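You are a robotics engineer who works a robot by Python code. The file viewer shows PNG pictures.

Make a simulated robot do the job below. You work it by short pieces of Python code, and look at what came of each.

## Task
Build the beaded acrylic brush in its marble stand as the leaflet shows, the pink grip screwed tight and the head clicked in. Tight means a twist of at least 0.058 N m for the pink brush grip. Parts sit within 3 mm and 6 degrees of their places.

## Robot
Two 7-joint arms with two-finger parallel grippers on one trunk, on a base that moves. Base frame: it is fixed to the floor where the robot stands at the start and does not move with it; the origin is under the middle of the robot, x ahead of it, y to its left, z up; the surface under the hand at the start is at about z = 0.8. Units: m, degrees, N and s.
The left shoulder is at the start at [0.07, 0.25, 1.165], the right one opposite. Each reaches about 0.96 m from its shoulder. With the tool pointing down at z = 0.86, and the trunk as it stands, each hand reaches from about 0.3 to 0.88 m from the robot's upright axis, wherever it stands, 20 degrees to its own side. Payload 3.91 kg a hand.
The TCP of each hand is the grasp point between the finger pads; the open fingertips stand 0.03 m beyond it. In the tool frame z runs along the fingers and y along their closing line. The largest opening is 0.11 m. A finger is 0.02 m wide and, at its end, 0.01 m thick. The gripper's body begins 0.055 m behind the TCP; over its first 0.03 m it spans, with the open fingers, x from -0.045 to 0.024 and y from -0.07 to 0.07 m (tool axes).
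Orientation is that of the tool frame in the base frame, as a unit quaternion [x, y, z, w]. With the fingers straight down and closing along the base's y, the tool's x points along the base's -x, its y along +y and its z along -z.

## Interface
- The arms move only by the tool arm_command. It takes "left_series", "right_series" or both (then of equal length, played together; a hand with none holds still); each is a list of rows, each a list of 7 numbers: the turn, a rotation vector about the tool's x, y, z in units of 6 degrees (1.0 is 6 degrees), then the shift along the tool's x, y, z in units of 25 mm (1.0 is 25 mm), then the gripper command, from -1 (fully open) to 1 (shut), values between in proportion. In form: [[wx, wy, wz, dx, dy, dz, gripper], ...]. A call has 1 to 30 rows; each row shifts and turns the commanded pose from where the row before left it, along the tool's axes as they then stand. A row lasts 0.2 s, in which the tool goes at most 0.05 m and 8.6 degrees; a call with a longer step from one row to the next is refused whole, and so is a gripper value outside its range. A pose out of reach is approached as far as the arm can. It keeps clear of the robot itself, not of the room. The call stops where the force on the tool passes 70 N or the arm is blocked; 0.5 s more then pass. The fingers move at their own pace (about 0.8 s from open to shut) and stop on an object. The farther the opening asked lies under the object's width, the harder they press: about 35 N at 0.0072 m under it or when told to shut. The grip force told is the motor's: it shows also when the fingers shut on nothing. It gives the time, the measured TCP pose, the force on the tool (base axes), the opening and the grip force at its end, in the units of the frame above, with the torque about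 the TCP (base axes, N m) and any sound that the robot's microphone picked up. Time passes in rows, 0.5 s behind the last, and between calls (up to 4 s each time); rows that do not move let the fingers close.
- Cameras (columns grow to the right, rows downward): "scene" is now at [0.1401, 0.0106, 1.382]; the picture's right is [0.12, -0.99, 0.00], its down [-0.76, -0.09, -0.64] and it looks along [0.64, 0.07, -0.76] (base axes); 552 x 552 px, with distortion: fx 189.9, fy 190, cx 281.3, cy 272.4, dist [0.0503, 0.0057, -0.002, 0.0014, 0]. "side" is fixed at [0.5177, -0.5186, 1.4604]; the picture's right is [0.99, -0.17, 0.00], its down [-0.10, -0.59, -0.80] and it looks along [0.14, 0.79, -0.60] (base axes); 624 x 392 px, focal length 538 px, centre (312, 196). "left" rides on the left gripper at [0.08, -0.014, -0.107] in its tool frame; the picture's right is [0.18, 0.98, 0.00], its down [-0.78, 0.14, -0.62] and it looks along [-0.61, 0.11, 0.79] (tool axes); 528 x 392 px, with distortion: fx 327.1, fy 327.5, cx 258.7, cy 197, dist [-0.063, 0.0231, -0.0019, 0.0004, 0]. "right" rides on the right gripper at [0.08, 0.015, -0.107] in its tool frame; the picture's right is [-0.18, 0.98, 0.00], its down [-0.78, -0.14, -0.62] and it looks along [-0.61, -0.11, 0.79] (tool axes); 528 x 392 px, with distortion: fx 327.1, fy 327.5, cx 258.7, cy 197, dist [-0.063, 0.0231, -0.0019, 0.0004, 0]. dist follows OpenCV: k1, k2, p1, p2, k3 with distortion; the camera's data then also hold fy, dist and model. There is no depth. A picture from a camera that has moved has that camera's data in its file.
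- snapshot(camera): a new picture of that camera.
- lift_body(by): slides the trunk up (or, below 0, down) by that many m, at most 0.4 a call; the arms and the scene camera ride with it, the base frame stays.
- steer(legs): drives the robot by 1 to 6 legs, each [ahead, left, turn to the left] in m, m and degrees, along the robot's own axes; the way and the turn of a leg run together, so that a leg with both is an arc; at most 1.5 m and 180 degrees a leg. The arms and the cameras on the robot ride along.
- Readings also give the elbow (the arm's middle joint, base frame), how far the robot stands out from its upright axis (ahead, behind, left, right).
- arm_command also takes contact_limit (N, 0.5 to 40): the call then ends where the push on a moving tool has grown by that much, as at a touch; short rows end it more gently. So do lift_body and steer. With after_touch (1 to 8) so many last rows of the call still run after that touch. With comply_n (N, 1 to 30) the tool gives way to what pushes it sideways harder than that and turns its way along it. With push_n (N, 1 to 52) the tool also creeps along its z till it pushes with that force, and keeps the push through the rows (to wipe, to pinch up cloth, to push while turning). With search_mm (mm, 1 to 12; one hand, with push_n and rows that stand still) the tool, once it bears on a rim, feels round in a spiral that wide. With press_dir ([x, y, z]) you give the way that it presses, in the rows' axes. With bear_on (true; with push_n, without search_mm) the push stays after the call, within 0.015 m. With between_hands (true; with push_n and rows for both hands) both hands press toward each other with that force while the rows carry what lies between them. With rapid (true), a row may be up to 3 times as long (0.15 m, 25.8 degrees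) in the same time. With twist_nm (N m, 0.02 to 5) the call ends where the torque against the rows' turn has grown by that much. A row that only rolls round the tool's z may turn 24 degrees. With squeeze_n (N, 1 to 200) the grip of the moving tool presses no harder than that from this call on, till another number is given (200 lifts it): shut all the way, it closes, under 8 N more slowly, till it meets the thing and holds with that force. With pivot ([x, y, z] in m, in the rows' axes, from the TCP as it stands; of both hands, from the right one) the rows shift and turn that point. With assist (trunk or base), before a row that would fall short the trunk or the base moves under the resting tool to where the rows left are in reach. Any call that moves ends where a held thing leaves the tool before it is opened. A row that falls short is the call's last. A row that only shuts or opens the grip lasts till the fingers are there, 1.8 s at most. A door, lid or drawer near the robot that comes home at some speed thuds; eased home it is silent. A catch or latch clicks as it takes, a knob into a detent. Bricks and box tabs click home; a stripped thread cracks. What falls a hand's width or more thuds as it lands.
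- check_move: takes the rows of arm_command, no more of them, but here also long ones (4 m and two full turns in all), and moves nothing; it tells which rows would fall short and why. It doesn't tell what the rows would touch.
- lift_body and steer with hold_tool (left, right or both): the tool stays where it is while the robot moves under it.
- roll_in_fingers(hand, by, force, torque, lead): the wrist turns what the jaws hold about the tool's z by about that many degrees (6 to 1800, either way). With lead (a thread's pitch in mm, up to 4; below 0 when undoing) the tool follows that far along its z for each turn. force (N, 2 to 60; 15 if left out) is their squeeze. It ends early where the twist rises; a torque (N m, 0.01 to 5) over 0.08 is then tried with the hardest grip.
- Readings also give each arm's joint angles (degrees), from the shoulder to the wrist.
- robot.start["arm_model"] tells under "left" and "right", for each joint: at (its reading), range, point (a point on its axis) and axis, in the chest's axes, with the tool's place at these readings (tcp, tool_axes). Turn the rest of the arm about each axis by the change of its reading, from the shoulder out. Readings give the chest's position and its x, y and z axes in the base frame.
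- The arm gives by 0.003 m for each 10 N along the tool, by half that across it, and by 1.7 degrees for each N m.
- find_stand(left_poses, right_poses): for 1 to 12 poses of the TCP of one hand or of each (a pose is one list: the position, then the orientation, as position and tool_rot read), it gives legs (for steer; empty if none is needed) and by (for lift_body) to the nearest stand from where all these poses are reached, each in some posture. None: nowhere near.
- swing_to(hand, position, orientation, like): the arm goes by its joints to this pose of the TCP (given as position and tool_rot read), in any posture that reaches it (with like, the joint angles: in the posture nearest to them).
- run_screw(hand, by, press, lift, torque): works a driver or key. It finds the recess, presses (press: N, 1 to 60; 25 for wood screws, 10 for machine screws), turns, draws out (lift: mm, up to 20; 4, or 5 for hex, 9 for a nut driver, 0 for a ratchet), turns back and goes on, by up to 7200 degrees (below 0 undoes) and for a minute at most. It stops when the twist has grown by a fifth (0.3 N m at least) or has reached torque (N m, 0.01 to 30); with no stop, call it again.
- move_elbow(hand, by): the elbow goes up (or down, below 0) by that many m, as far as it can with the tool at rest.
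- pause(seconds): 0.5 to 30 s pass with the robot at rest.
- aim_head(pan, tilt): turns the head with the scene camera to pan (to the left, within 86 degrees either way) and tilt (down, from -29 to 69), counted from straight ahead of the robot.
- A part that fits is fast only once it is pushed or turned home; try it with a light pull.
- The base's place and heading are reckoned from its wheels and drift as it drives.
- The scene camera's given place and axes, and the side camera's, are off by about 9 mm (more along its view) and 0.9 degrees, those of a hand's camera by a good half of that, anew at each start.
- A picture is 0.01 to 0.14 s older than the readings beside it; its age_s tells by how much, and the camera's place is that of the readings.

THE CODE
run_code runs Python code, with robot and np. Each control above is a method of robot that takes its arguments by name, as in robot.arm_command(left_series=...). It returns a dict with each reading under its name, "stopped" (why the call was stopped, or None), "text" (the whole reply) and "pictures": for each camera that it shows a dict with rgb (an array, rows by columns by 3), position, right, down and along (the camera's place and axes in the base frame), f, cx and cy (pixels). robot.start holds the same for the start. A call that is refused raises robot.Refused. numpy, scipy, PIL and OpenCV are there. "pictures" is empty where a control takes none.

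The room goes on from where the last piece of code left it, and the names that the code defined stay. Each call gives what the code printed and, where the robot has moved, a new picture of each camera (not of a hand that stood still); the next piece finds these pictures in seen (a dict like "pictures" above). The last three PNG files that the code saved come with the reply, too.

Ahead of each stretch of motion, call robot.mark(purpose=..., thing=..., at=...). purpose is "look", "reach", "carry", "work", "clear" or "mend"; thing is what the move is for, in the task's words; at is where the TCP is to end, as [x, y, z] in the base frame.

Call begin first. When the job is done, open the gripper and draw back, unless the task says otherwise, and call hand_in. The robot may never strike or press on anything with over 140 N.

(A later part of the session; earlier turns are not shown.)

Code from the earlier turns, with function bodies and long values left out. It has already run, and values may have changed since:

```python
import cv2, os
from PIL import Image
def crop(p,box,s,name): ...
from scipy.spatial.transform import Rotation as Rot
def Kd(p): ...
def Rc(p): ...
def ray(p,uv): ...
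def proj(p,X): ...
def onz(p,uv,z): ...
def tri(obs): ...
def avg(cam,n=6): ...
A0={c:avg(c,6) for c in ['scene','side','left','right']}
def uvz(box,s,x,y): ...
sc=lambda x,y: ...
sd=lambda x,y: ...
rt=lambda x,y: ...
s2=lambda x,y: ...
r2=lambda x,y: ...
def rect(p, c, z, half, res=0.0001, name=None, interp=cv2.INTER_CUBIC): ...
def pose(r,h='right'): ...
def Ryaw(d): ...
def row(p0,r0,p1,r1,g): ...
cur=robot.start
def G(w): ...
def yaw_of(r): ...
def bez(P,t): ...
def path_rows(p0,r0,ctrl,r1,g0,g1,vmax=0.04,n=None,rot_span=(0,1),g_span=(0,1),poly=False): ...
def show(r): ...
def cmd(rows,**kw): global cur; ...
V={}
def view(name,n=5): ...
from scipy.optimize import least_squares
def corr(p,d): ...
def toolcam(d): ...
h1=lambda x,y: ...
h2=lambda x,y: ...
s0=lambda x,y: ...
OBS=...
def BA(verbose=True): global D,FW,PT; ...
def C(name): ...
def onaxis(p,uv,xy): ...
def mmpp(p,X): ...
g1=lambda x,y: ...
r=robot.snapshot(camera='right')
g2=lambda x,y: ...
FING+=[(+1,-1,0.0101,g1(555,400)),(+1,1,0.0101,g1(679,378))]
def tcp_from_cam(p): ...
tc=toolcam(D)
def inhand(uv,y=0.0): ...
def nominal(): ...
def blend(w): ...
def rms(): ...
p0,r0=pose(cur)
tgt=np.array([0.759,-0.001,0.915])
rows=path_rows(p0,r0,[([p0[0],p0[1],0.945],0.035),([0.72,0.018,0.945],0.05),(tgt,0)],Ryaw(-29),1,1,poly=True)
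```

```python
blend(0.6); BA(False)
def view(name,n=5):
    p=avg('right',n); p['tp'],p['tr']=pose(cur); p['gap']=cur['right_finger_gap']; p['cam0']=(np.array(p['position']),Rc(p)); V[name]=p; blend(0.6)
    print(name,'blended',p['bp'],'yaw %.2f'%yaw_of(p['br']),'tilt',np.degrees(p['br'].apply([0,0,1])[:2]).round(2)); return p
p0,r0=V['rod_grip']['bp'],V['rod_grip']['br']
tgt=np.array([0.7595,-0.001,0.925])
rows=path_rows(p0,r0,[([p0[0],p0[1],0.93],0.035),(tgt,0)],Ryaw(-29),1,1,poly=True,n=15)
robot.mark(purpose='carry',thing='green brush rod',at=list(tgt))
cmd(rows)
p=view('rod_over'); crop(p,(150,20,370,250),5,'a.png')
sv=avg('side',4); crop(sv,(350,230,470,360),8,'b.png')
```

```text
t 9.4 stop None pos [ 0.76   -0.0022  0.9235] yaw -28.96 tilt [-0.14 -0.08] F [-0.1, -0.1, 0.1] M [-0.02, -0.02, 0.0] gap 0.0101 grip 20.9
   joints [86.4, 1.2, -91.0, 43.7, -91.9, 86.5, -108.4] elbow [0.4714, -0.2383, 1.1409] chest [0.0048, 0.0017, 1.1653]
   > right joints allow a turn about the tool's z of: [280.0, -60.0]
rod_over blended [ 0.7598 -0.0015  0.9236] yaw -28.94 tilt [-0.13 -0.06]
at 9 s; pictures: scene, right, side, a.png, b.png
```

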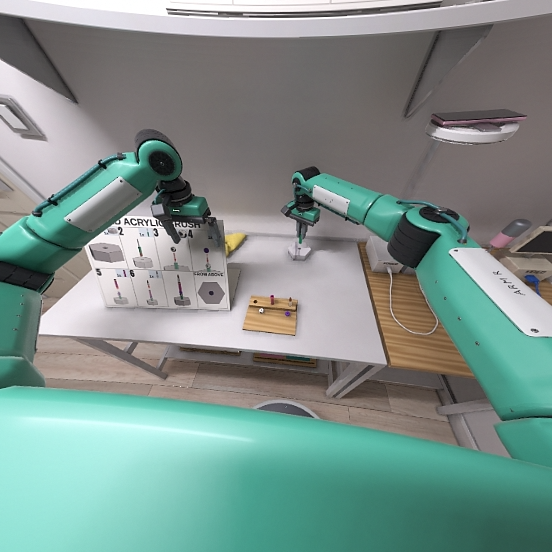

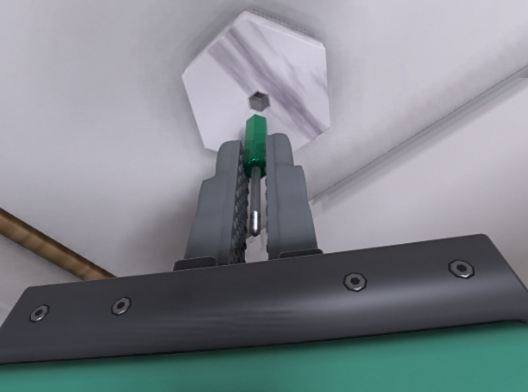

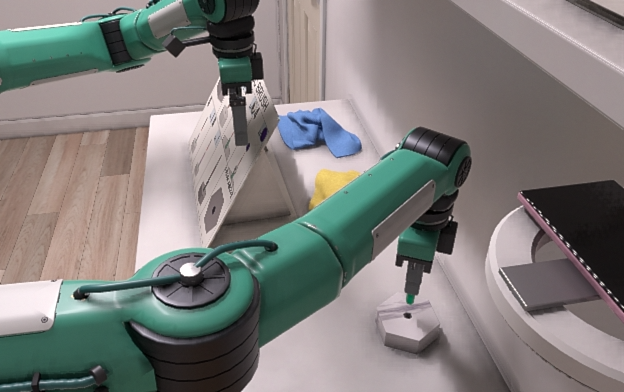

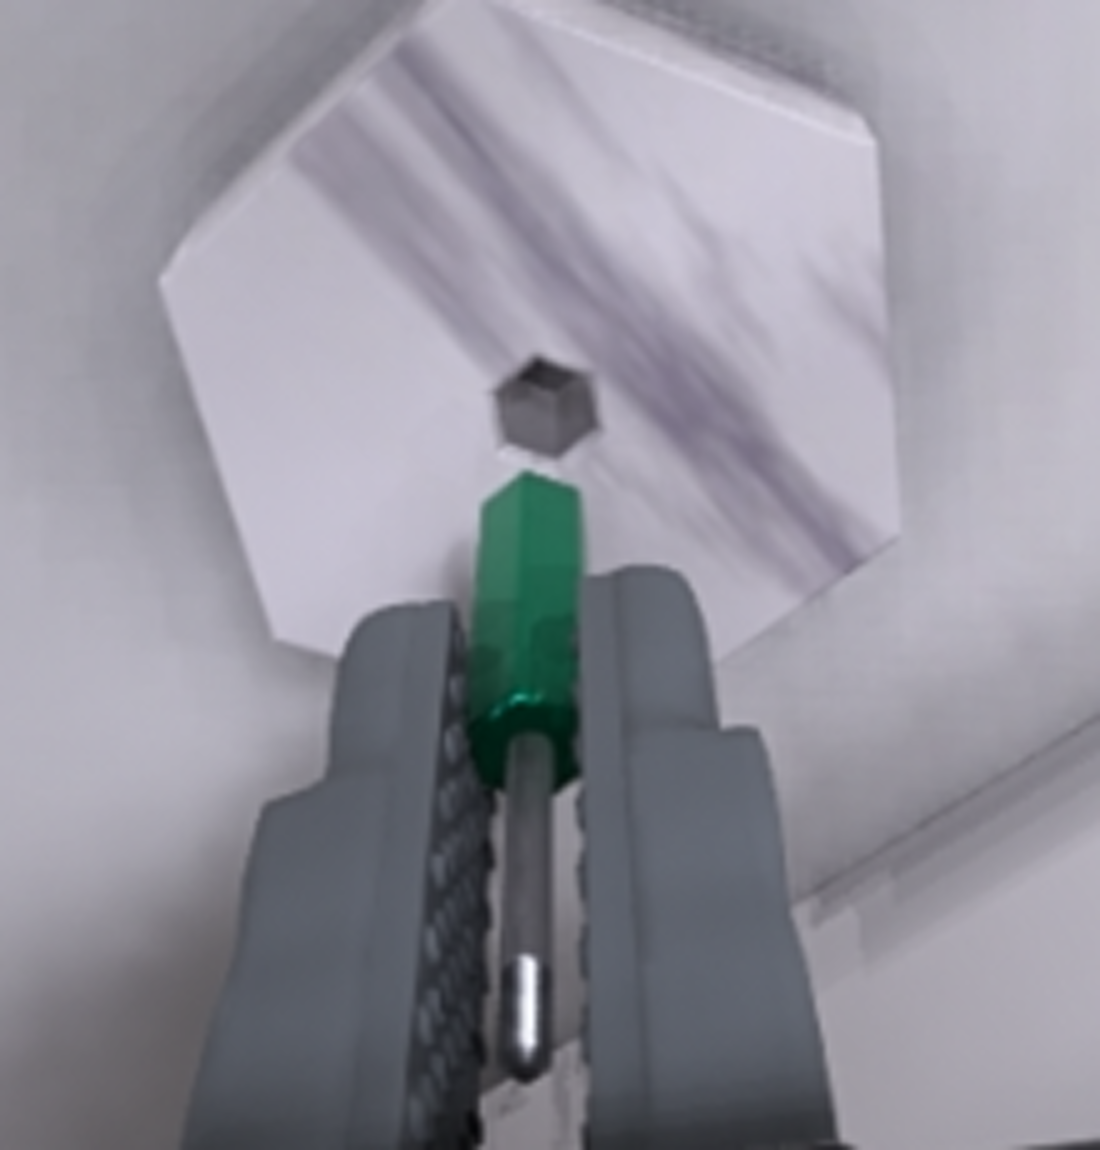

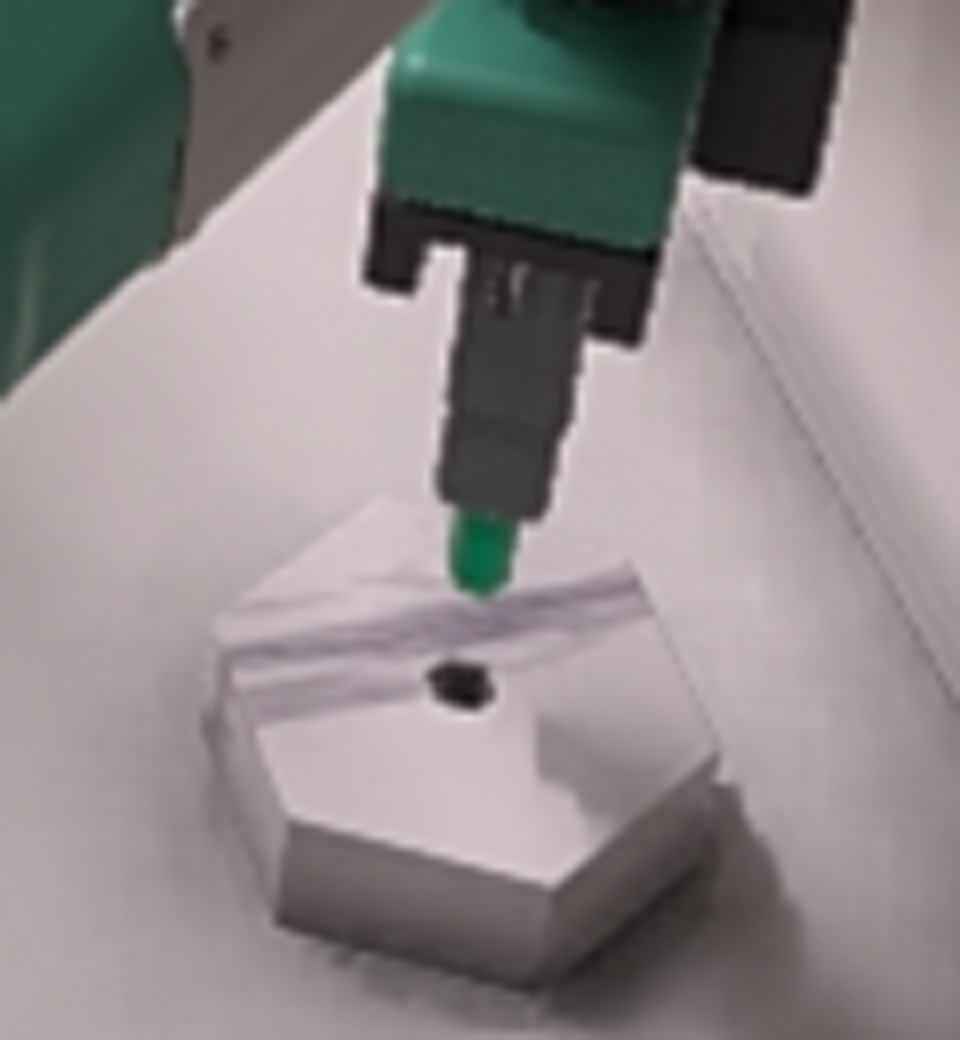

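```python
crop(V['rod_over'],(235,82,285,132),20,'a.png')
crop(V['rod_over'],(170,0,345,175),6,'b.png')
```

```text
at 9 s; pictures: a.png, b.png
```

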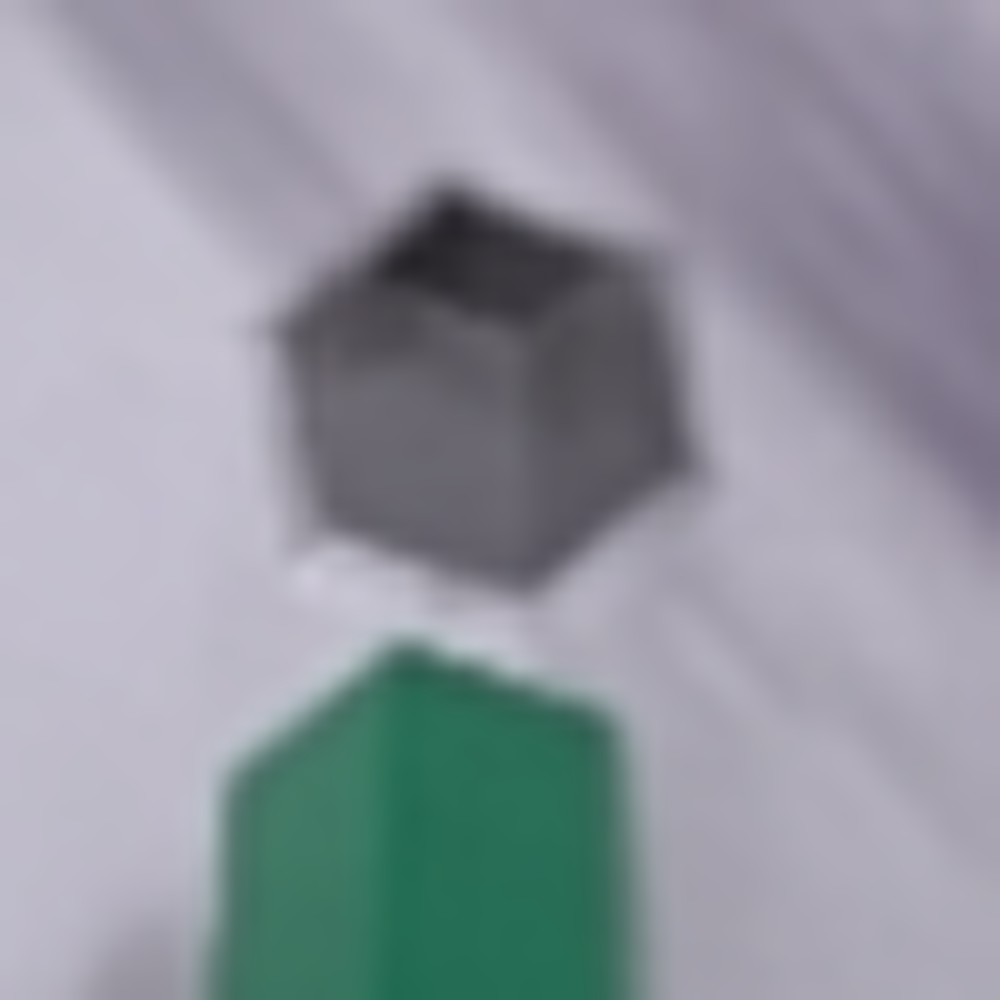

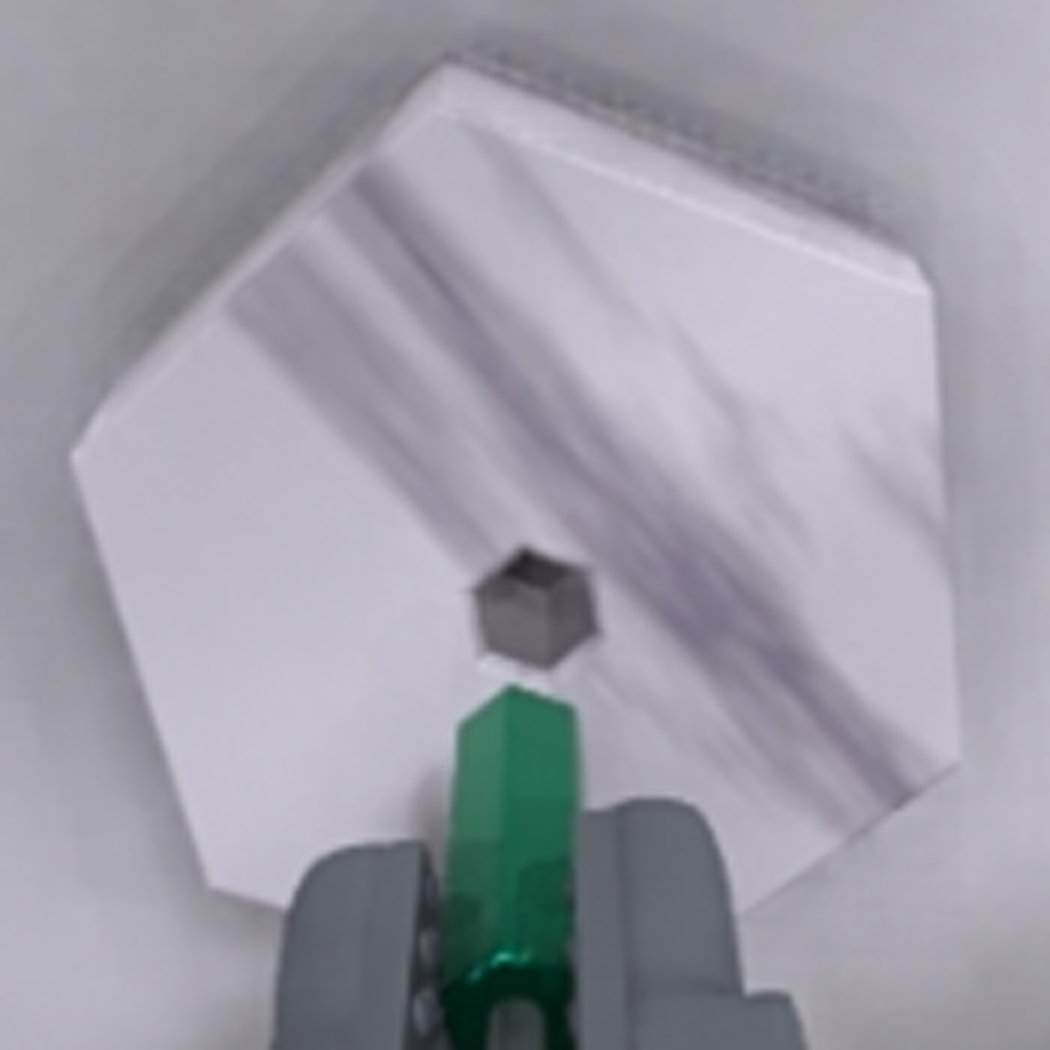

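```python
o1=lambda x,y:uvz((235,82),20,x,y); o2=lambda x,y:uvz((170,0),6,x,y); rr=lambda x,y:uvz((335,195),14,x,y)
OBS['sa']=[('start',rr(385,350)),('rod_over',o2(70,460))]
OBS['sb']=[('start',rr(795,292)),('rod_over',o2(440,112))]
OBS['sd']=[('start',rr(980,515)),('rod_over',o2(933,293))]
OBS['sc']=[('start',rr(188,632)),('rod_over',o2(210,887))]
OBS['hole']=[('start',rr(585,568)),('rod_over',o1(487,392))]
BA()
pc=C('rod_over'); tc=toolcam(D)
for z in (0.829,0.830,0.831,0.832):
    Cn=np.array([onz(pc,o2(*u),z) for u in [(70,460),(440,112),(933,293),(960,765),(210,887)]])
    an=np.radians([210,150,90,30,270])
    s=least_squares(lambda x:(Cn[:,:2]-x[:2]-x[2]*np.c_[np.cos(an+x[3]),np.sin(an+x[3])]).ravel(),[0.76,0,0.048,0])
    Hn=np.array([onz(pc,o1(*u),z-0.0005) for u in [(450,178),(665,255),(698,478),(527,600),(310,530),(275,325)]])
    print(z,s.x[:3],np.degrees(s.x[3]),np.abs(s.fun).max(),Hn.mean(0),np.linalg.norm(Hn-Hn.mean(0),axis=1).mean(), 'in tool',V['rod_over']['br'].inv().apply(np.r_[s.x[:2],z]-V['rod_over']['bp']))
for z in (0.058,0.06,0.062,0.064):
    print(z,[onz(tc,o1(*u),z) for u in [(405,635),(228,775),(618,712)]])
for z in (0.016,0.017,0.018): print(z,onz(tc,uvz((150,20),5,529,750),z),onz(tc,uvz((150,20),5,524,1058),z-0.0385))
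```

```text
D mm [ 1.3412 -1.6619  3.5743] deg [-0.4711 -0.15    0.0125] sd [0.3186 0.5864 0.8043] [0.1401 0.1069 0.0939] finger [0.0095 0.0299 0.0008]
rms 0.5389522070758197 fing res [ 0.6 -0.2 -0.5 -0.3 -0.4  0.2  1.1 -1.   1.3 -0.1  0.1  2.4 -0.7 -0.1
 -1.  -0.4 -0.2  0.2]
whole [0.451  0.1093 0.8203] [0.38 0.51 1.17] [[0.0, -0.2], [-0.1, -0.1], [0.0, -0.1]]
phole [0.4501 0.0209 0.8203] [0.44 0.64 1.  ] [[0.0, 0.2], [-0.0, -0.4], [-0.2, 0.1]]
pcen [0.45   0.0214 0.8146] [0.45 0.65 1.02] [[-0.0, 0.1], [0.0, -0.6], [-0.2, 0.3]]
htip [0.4795 0.0158 0.8725] [0.45 0.57 0.98] [[0.1, 0.1], [-0.2, -0.4]]
gtop [0.4795 0.1359 0.8529] [0.46 0.43 1.22] [[0.0, -0.1], [-0.2, -0.2]]
bar3 [0.4645 0.1559 0.8228] [0.42 0.39 1.35] [[0.0, -0.1], [-0.6, -0.2], [0.5, -0.1]]
bar2 [ 0.4647 -0.0043  0.8226] [0.47 0.65 1.  ] [[0.0, 0.4], [-0.2, -0.6], [-0.1, 0.2]]
bar1 [ 0.4943 -0.004   0.8231] [0.51 0.65 1.02] [[0.1, 0.7], [-0.0, -0.3], [-0.3, -0.1]]
c1 [ 0.5142 -0.0082  0.8066] [0.55 0.68 1.08] [[0.1, 0.4], [-0.3, -0.8], [-0.0, 0.3]]
c2 [0.5139 0.1607 0.8062] [0.58 0.4  1.38] [[0.1, 0.2], [-0.6, -0.2], [0.4, -0.1]]
pinktop [0.4793 0.0759 0.8663] [0.42 0.53 0.99] [[0.1, 0.2], [0.0, 0.1]]
wcen [0.4512 0.1091 0.8141] [0.39 0.52 1.19] [[0.0, -0.2], [-0.1, -0.1], [0.0, 0.1]]
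bar4 [0.4941 0.1558 0.823 ] [1.39 0.7  3.08] [[-0.8, -0.0], [0.6, -0.2]]
sa [ 0.718  -0.0265  0.8306] [0.44 0.63 1.62] [[-0.0, 0.2], [-0.0, 0.1]]
sb [0.7178 0.0226 0.8304] [0.44 0.44 1.79] [[-0.1, 0.2], [0.0, 0.2]]
sd [0.7587 0.0487 0.8318] [0.8  0.41 2.2 ] [[0.3, -0.1], [-0.1, 0.3]]
sc [ 0.7615 -0.0502  0.8309] [0.62 0.81 1.74] [[0.3, -0.3], [-0.0, 0.3]]
hole [ 0.7595 -0.0003  0.8312] [0.69 0.59 1.95] [[0.3, -0.1], [-0.0, 0.3]]
tool cam [ 0.0793  0.016  -0.1038]
0.829 [ 0.7609 -0.0013  0.0497] 1.2239855468077134 0.0005620351220592262 [ 0.7603 -0.0009  0.8285] 0.007142513965900452 in tool [-0.001   0.001   0.0946]
0.83 [ 0.7606 -0.001   0.0495] 1.223985547835034 0.0005592027847897627 [ 0.76   -0.0007  0.8295] 0.007106610221585259 in tool [-0.0006  0.001   0.0936]
0.831 [ 0.7603 -0.0007  0.0492] 1.2239855467288312 0.0005563704467591996 [ 0.7597 -0.0004  0.8305] 0.007070706477270085 in tool [-0.0001  0.0011  0.0926]
0.832 [ 0.76   -0.0005  0.049 ] 1.2239855481519553 0.0005535381096550135 [ 0.7594 -0.0002  0.8315] 0.0070348027329548935 in tool [0.0003 0.0012 0.0916]
0.058 [array([0.0085, 0.0004, 0.058 ]), array([ 0.0054, -0.005 ,  0.058 ]), array([0.0054, 0.0056, 0.058 ])]
0.06 [array([0.0076, 0.0002, 0.06  ]), array([ 0.0045, -0.0052,  0.06  ]), array([0.0044, 0.0055, 0.06  ])]
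0.062 [array([0.0068, 0.0001, 0.062 ]), array([ 0.0036, -0.0055,  0.062 ]), array([0.0035, 0.0053, 0.062 ])]
0.064 [array([ 0.0059, -0.0001,  0.064 ]), array([ 0.0027, -0.0057,  0.064 ]), array([0.0026, 0.0052, 0.064 ])]
0.016 [ 0.001  -0.0002  0.016 ] [ 0.0011 -0.0001 -0.0225]
0.017 [ 0.0003 -0.0003  0.017 ] [ 0.0002 -0.0003 -0.0215]
0.018 [-0.0003 -0.0004  0.018 ] [-0.0008 -0.0005 -0.0205]
at 9 s; pictures: none, as the robot has not moved
```

```python
SID={'sa':s2(238,638)[1],'sb':s2(113,322)[1],'sd':s2(393,115)[1],'sc':s2(668,750)[1],'hole':s2(515,424)[1],'pinktop':sd(492,354)[1],'whole':sd(385,407)[1],'phole':sd(385,705)[1],'c1':sd(697,822)[1],'c2':sd(642,268)[1],'bar1':sd(598,765)[1],'bar2':sd(458,783)[1],'bar3':sd(440,260)[1],'htip':sd(505,543)[1]}
def fitside():
    global DS
    s=least_squares(lambda d:np.r_[np.ravel([(proj(corr(A0['side'],d),PT[n])-uv)/0.4 for n,uv in SID.items()]),d[:3]/0.009,d[3:]/0.015],np.zeros(6),x_scale=1e-3)
    DS=s.x; print(DS[:3]*1e3,np.degrees(DS[3:]),(s.fun[:-6]*0.4).round(1))
fitside(); cs=corr(sv,DS)
v=V['rod_over']
def T2B(v,x): return v['bp']+v['br'].apply(x)
z8=lambda uv:(np.array(uv)-[350,230]+0.5)*14-0.5
im=cv2.resize(np.ascontiguousarray(sv['rgb'][270:330,385:440]),None,fx=16,fy=16,interpolation=cv2.INTER_CUBIC)
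def dr(im,uv,box,s,col=(255,0,0),r=2): 
    q=(np.array(uv)-box+0.5)*s-0.5; cv2.circle(im,(int(round(q[0])),int(round(q[1]))),r,col,-1)
for a in np.radians(np.arange(0,360,60)):
    dr(im,proj(cs,T2B(v,[0.0008+0.0063*np.cos(a),0.0063*np.sin(a),0.062])),(385,270),16,r=3)
    dr(im,proj(cs,np.array([0.7597,-0.0004,0.831])+0.007*np.array([np.cos(a+0.545),np.sin(a+0.545),0])),(385,270),16,(255,255,0),3)
for sx in (-1,1):
    for zz in (0.03,0.02,0.01,0): dr(im,proj(cs,T2B(v,[sx*0.0095,-0.006,zz])),(385,270),16,(0,255,255),3)
Image.fromarray(im).save('a.png')
```

```text
[  0.2019  -0.1498 -14.1678] [ 0.6045  0.2614 -0.0449] [ 0.   0.2  0.7  0.2 -0.5  0.2  0.1  0.1 -0.1 -0.4  0.1  0.4 -0.   0.3
  0.1  0.3  0.3 -0.9  0.3  0.   0.  -0.3 -0.2  0.3 -0.4 -0.5 -0.5 -0.1]
at 9 s; pictures: a.png
```

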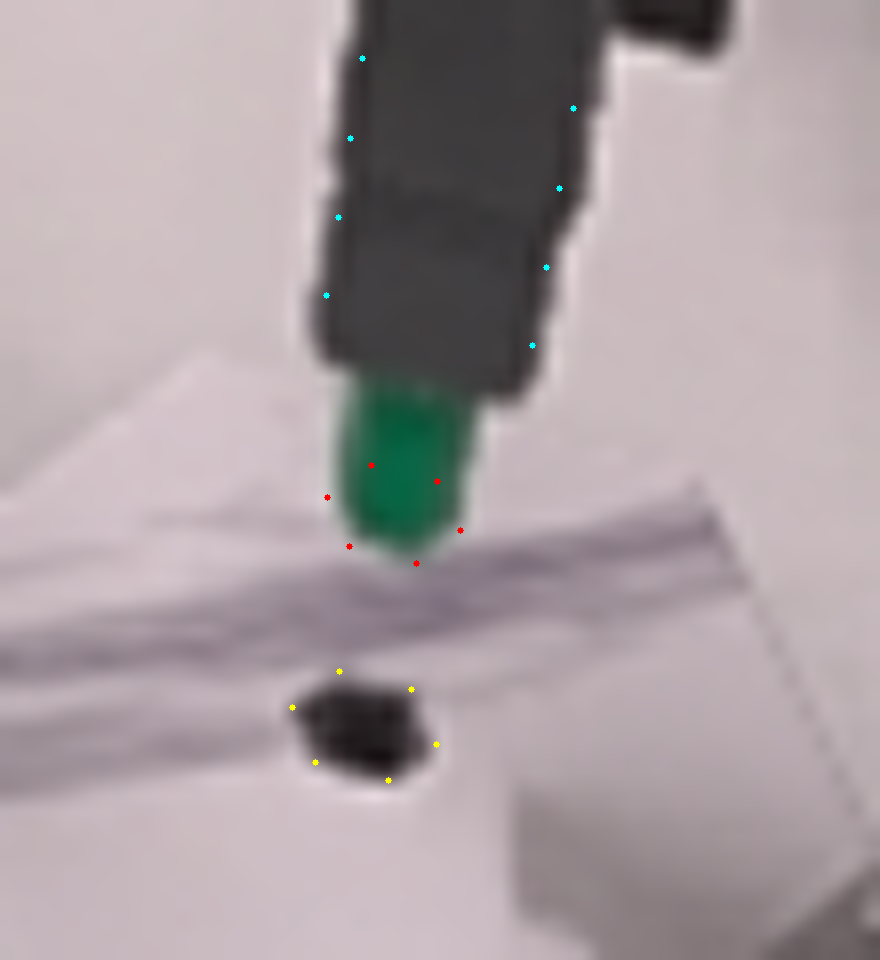

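```python
print('hole depth',0.831-onaxis(pc,o1(527,320),onz(pc,o1(527,600),0.830))[2])
v=V['rod_over']; p0,r0=v['bp'],v['br']
xy=(p0+r0.apply([-0.0002,0.0014,0])+r0.apply([0,0,0.0926])*[1,1,0])[:2]
print(xy)
rows=[];p,r=p0,r0
for z in (0.9186,0.9136,0.9086,0.9036,0.8986,0.8946,0.8916,0.8886,0.8846,0.8796,0.8756,0.8726,0.8700,0.8680,0.8660,0.8645):
    f=min(1,(p0[2]-z)/0.012); q=np.r_[p0[:2]+(xy-p0[:2])*f,z]; r1=Ryaw(-28.8)
    rows.append(row(p,r,q,r1,1)); p,r=q,r1
robot.mark(purpose='carry',thing='green brush rod',at=[xy[0],xy[1],0.869])
cmd(rows,contact_limit=5)
p=view('rod_in'); crop(p,(150,60,370,270),5,'a.png')
sv=avg('side',4); crop(sv,(350,250,470,360),8,'b.png')
```

```text
hole depth 0.024573105870160816
[ 0.7605 -0.0005]
t 11.9 stop stopped in row 10 (right hand): the force on the tool changed by as much as was asked; the commanded pose now lies on the row's line, as far along as the tool got pos [ 0.7599 -0.0001  0.8922] yaw -28.85 tilt [ 0.03 -0.36] F [1.7, -1.3, 0.0] M [-0.15, -0.14, 0.01] gap 0.0101 grip 21.2
   joints [84.1, 0.3, -92.0, 42.2, -92.9, 84.1, -108.9] elbow [0.4686, -0.2294, 1.127] chest [0.0049, 0.0014, 1.1653]
   > right joints allow a turn about the tool's z of: [280.0, -60.0]
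   > stopped in row 10 (right hand): the force on the tool changed by as much as was asked; the commanded pose now lies on the row's line, as far along as the tool got
rod_in blended [ 0.76   -0.0001  0.8923] yaw -28.87 tilt [ 0.06 -0.3 ]
at 12 s; pictures: scene, right, side, a.png, b.png
```

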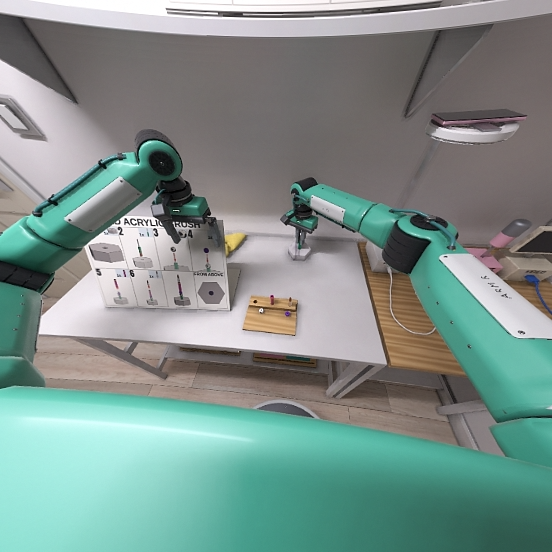

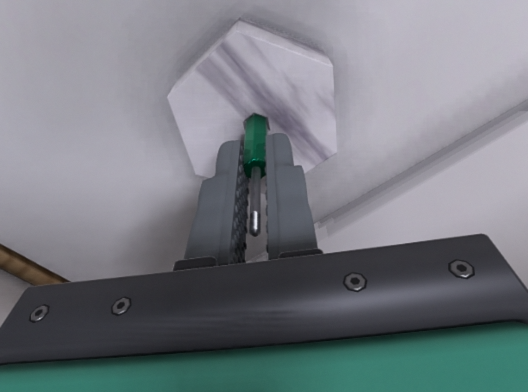

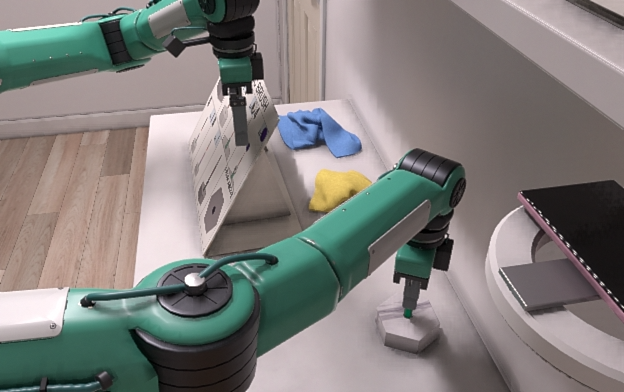

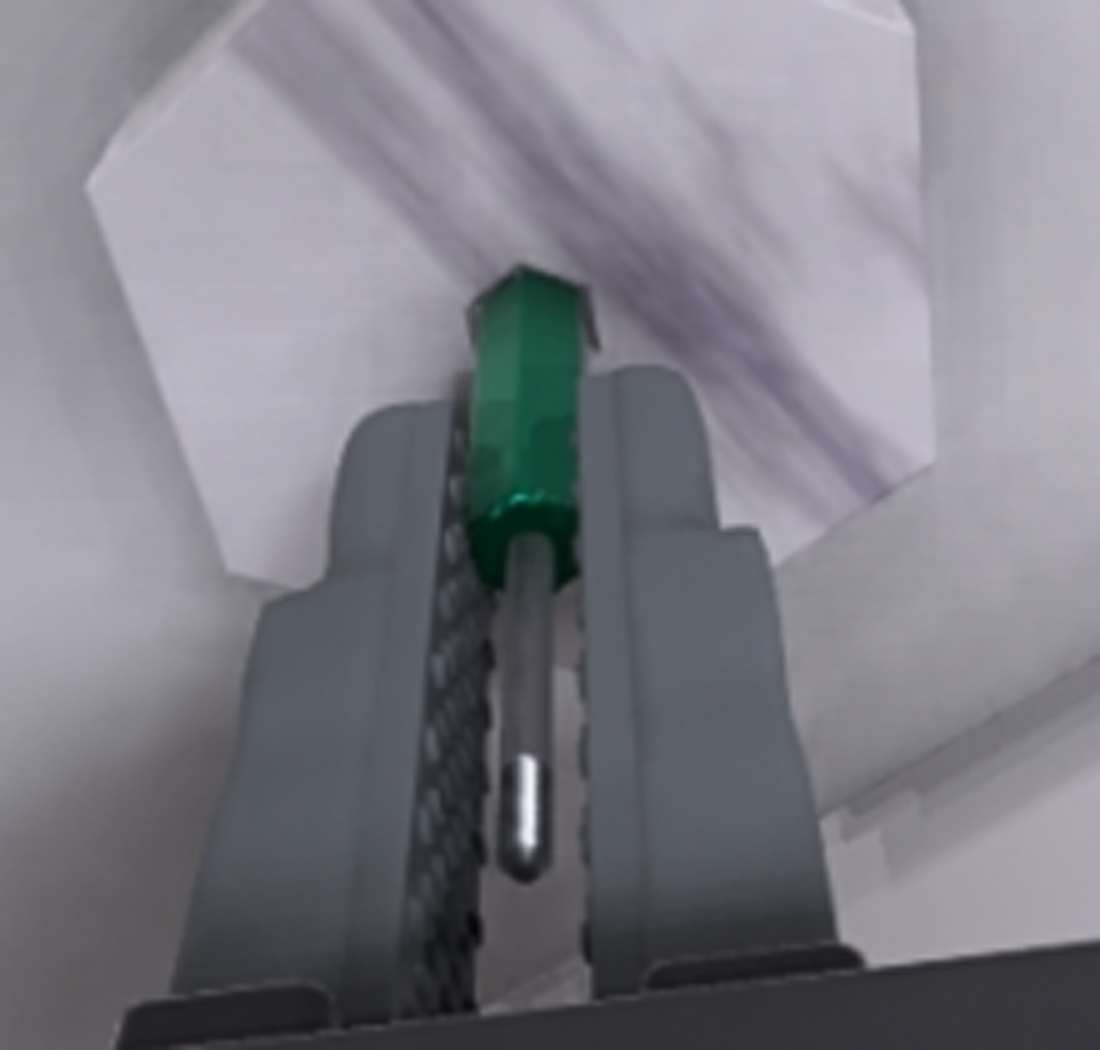

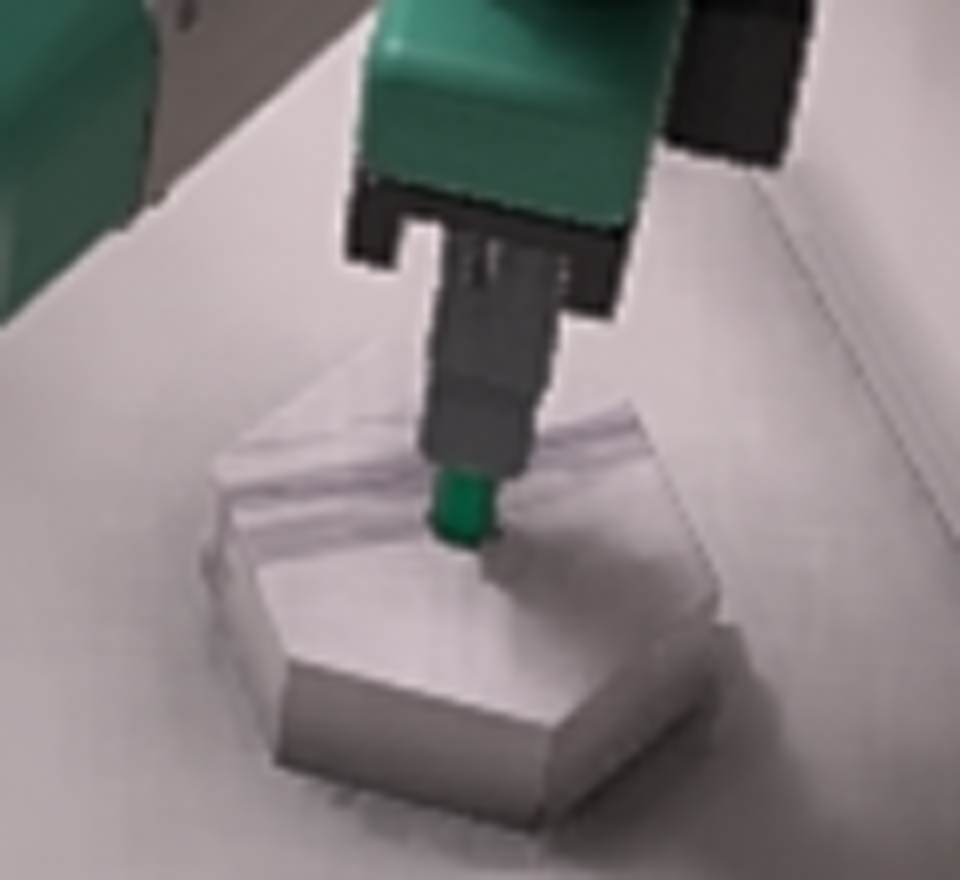

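```python
def mm(dx=0,dy=0,dz=0,g=1,w=(0,0,0)): return [w[0]/6,w[1]/6,w[2]/6,dx/25,dy/25,dz/25,g]
rows=[mm(-0.8,-0.2,0.3),mm(0,0,2),mm(0,0,3)]+[mm(0,0,4)]*4+[mm(0,0,2)]*4
cmd(rows,contact_limit=7)
p=view('rod_home'); crop(p,(150,60,370,270),5,'a.png')
sv=avg('side',4); crop(sv,(350,250,470,360),8,'b.png')
```

```text
t 14.5 stop stopped in row 10 (right hand): the force on the tool changed by as much as was asked; the commanded pose now lies on the row's line, as far along as the tool got pos [ 0.7606 -0.0001  0.8683] yaw -28.96 tilt [-0.17 -0.19] F [-1.8, -2.2, 1.6] M [-0.08, 0.05, 0.01] gap 0.0101 grip 21.2
   joints [82.3, -0.7, -92.5, 39.7, -93.2, 82.7, -110.4] elbow [0.4661, -0.2258, 1.113] chest [0.0043, 0.0014, 1.1653]
   > right joints allow a turn about the tool's z of: [280.0, -60.0]
   > stopped in row 10 (right hand): the force on the tool changed by as much as was asked; the commanded pose now lies on the row's line, as far along as the tool got
rod_home blended [ 0.7606 -0.0003  0.869 ] yaw -28.94 tilt [-0.18 -0.22]
at 14 s; pictures: scene, right, side, a.png, b.png
```

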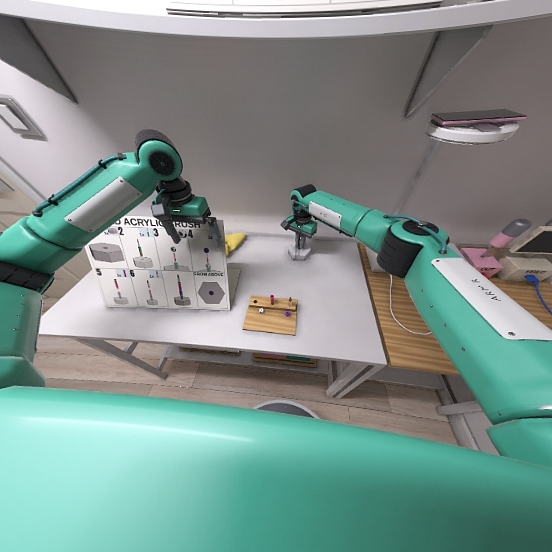

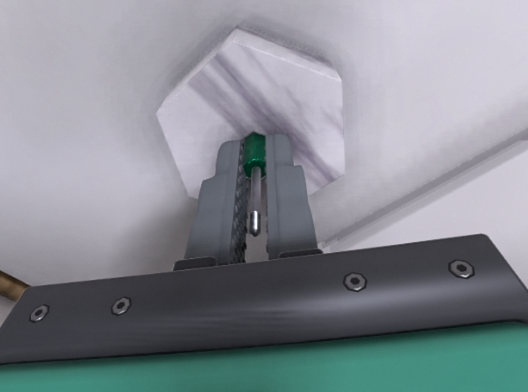

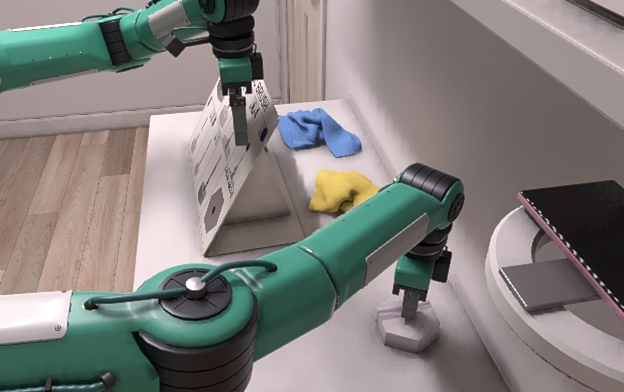

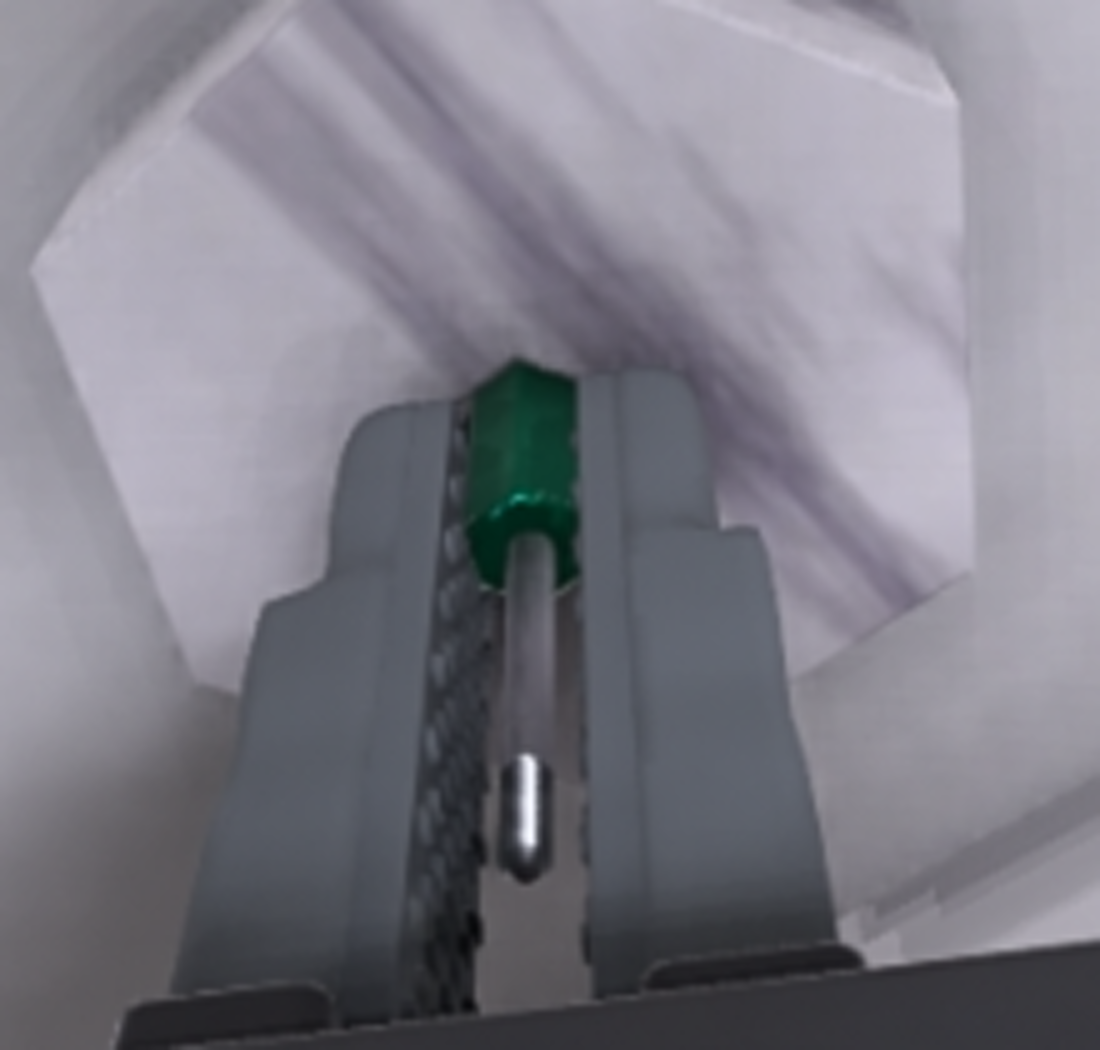

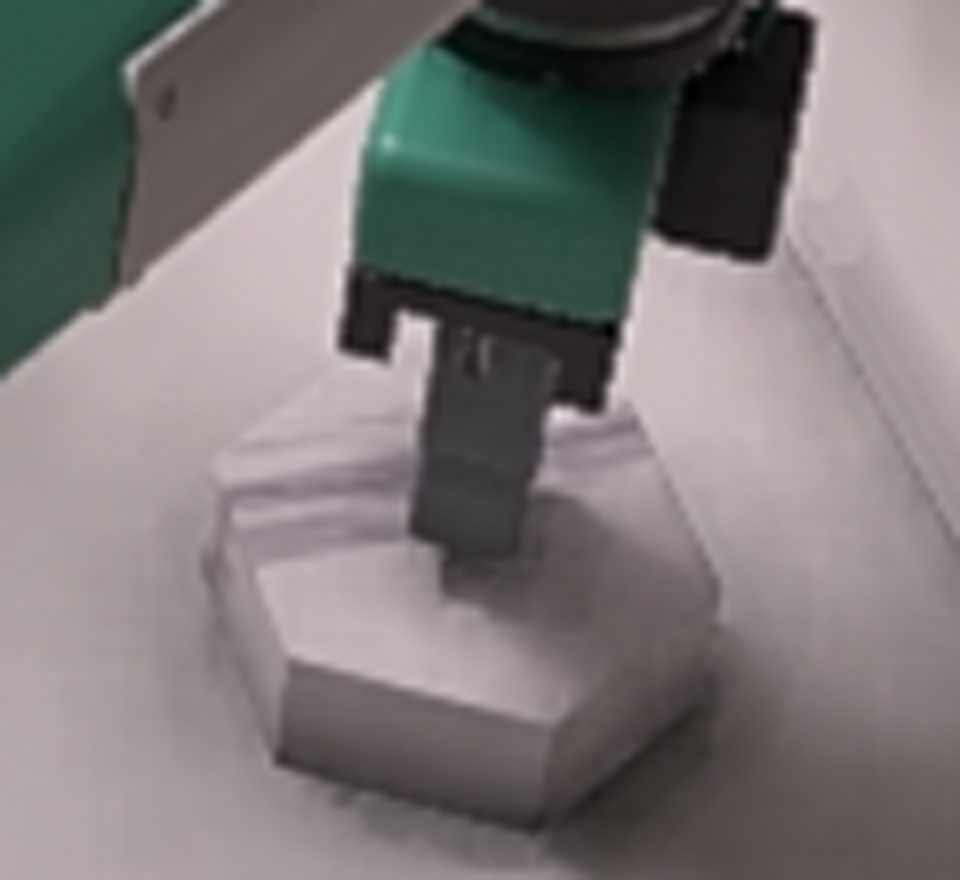

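```python
robot.mark(purpose='work',thing='green brush rod',at=[0.7603,-0.0007,0.868])
cmd([mm(0,-0.5,1),mm(0,0,1),mm(0,0,1),mm(),mm()])
p=view('rod_press',3); crop(p,(150,60,370,270),5,'a.png')
```

```text
t 15.5 stop None pos [ 0.7604 -0.0001  0.8683] yaw -28.96 tilt [ 0.08 -0.14] F [0.7, -1.4, 7.4] M [-0.06, 0.01, 0.0] gap 0.0101 grip 21.0
   joints [82.3, -0.5, -92.5, 40.0, -93.4, 82.4, -110.2] elbow [0.4649, -0.2259, 1.1115] chest [0.0042, 0.0021, 1.166]
   > right joints allow a turn about the tool's z of: [280.0, -60.0]
rod_press blended [ 0.7605 -0.0006  0.8684] yaw -28.95 tilt [ 0.04 -0.13]
at 16 s; pictures: scene, side, a.png
```

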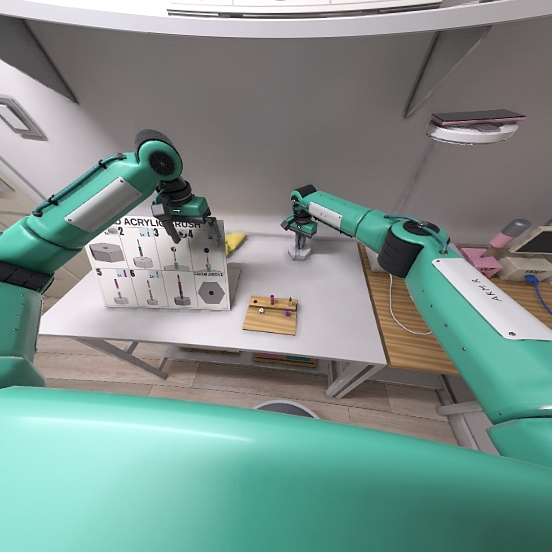

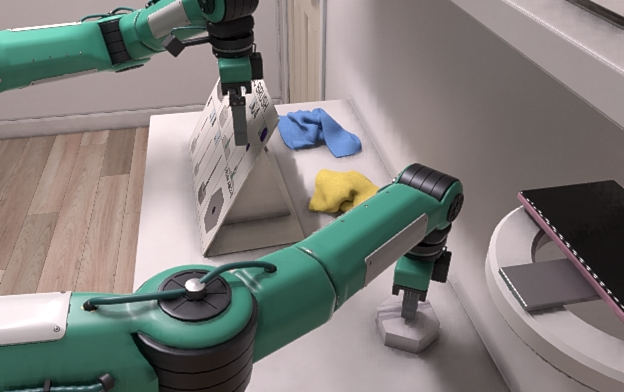

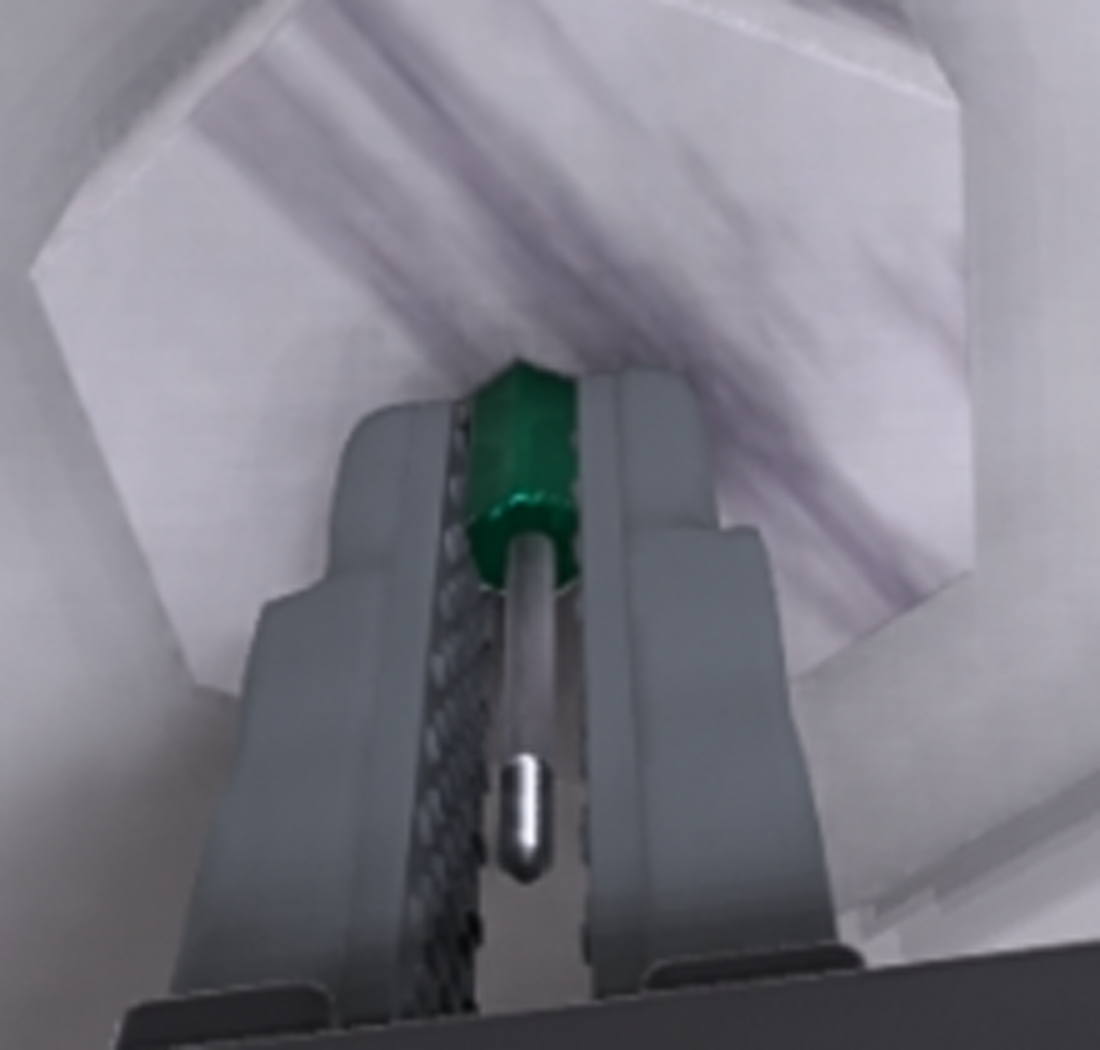

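```python
v=V['rod_press']; p0,r0=v['bp'],v['br']
robot.mark(purpose='clear',thing='green brush rod',at=[0.7605,-0.0006,0.935])
cmd([mm(0,0,-2.5,1),mm(g=G(0.03))])
wb=PT['whole']
tgt=np.array([wb[0],wb[1],0.868])
rows=path_rows(p0,r0,[([p0[0],p0[1],0.955],0.03),([wb[0],wb[1],0.935],0.03),(tgt,0)],Ryaw(0),G(0.03),G(0.03),poly=True,n=18,rot_span=(0.2,0.75))
print(robot.check_move(right_series=rows)['text'])
robot.mark(purpose='reach',thing='white cow-print bead',at=list(tgt))
cmd(rows)
p=view('w_hover'); crop(p,(60,20,370,270),4,'a.png')
sv=avg('side',4); crop(sv,(350,250,470,360),8,'b.png')
```

```text
t 16.5 stop None pos [0.761  0.0003 0.8683] yaw -28.96 tilt [-0.16  0.28] F [0.7, 0.7, -0.4] M [-0.01, -0.03, -0.01] gap 0.0301 grip 0.0
   joints [82.2, -0.2, -92.3, 40.4, -93.2, 82.2, -110.2] elbow [0.4638, -0.2282, 1.1114] chest [0.0047, 0.0016, 1.1656]
   > right joints allow a turn about the tool's z of: [280.0, -60.0]
every row is in reach
t 20.4 stop None pos [0.4508 0.1073 0.8702] yaw -0.11 tilt [-0.11  0.11] F [-0.5, -0.1, 0.0] M [-0.01, -0.04, -0.01] gap 0.0301 grip 0.0
   joints [81.9, 4.5, -97.3, 99.5, -99.5, 83.4, -83.9] elbow [0.4681, -0.2644, 1.1067] chest [0.0064, 0.0005, 1.1657]
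   > right joints allow a turn about the tool's z of: [270.0, -80.0]
w_hover blended [0.4511 0.1077 0.8702] yaw -0.12 tilt [-0.13  0.13]
at 20 s; pictures: scene, right, side, a.png, b.png
```

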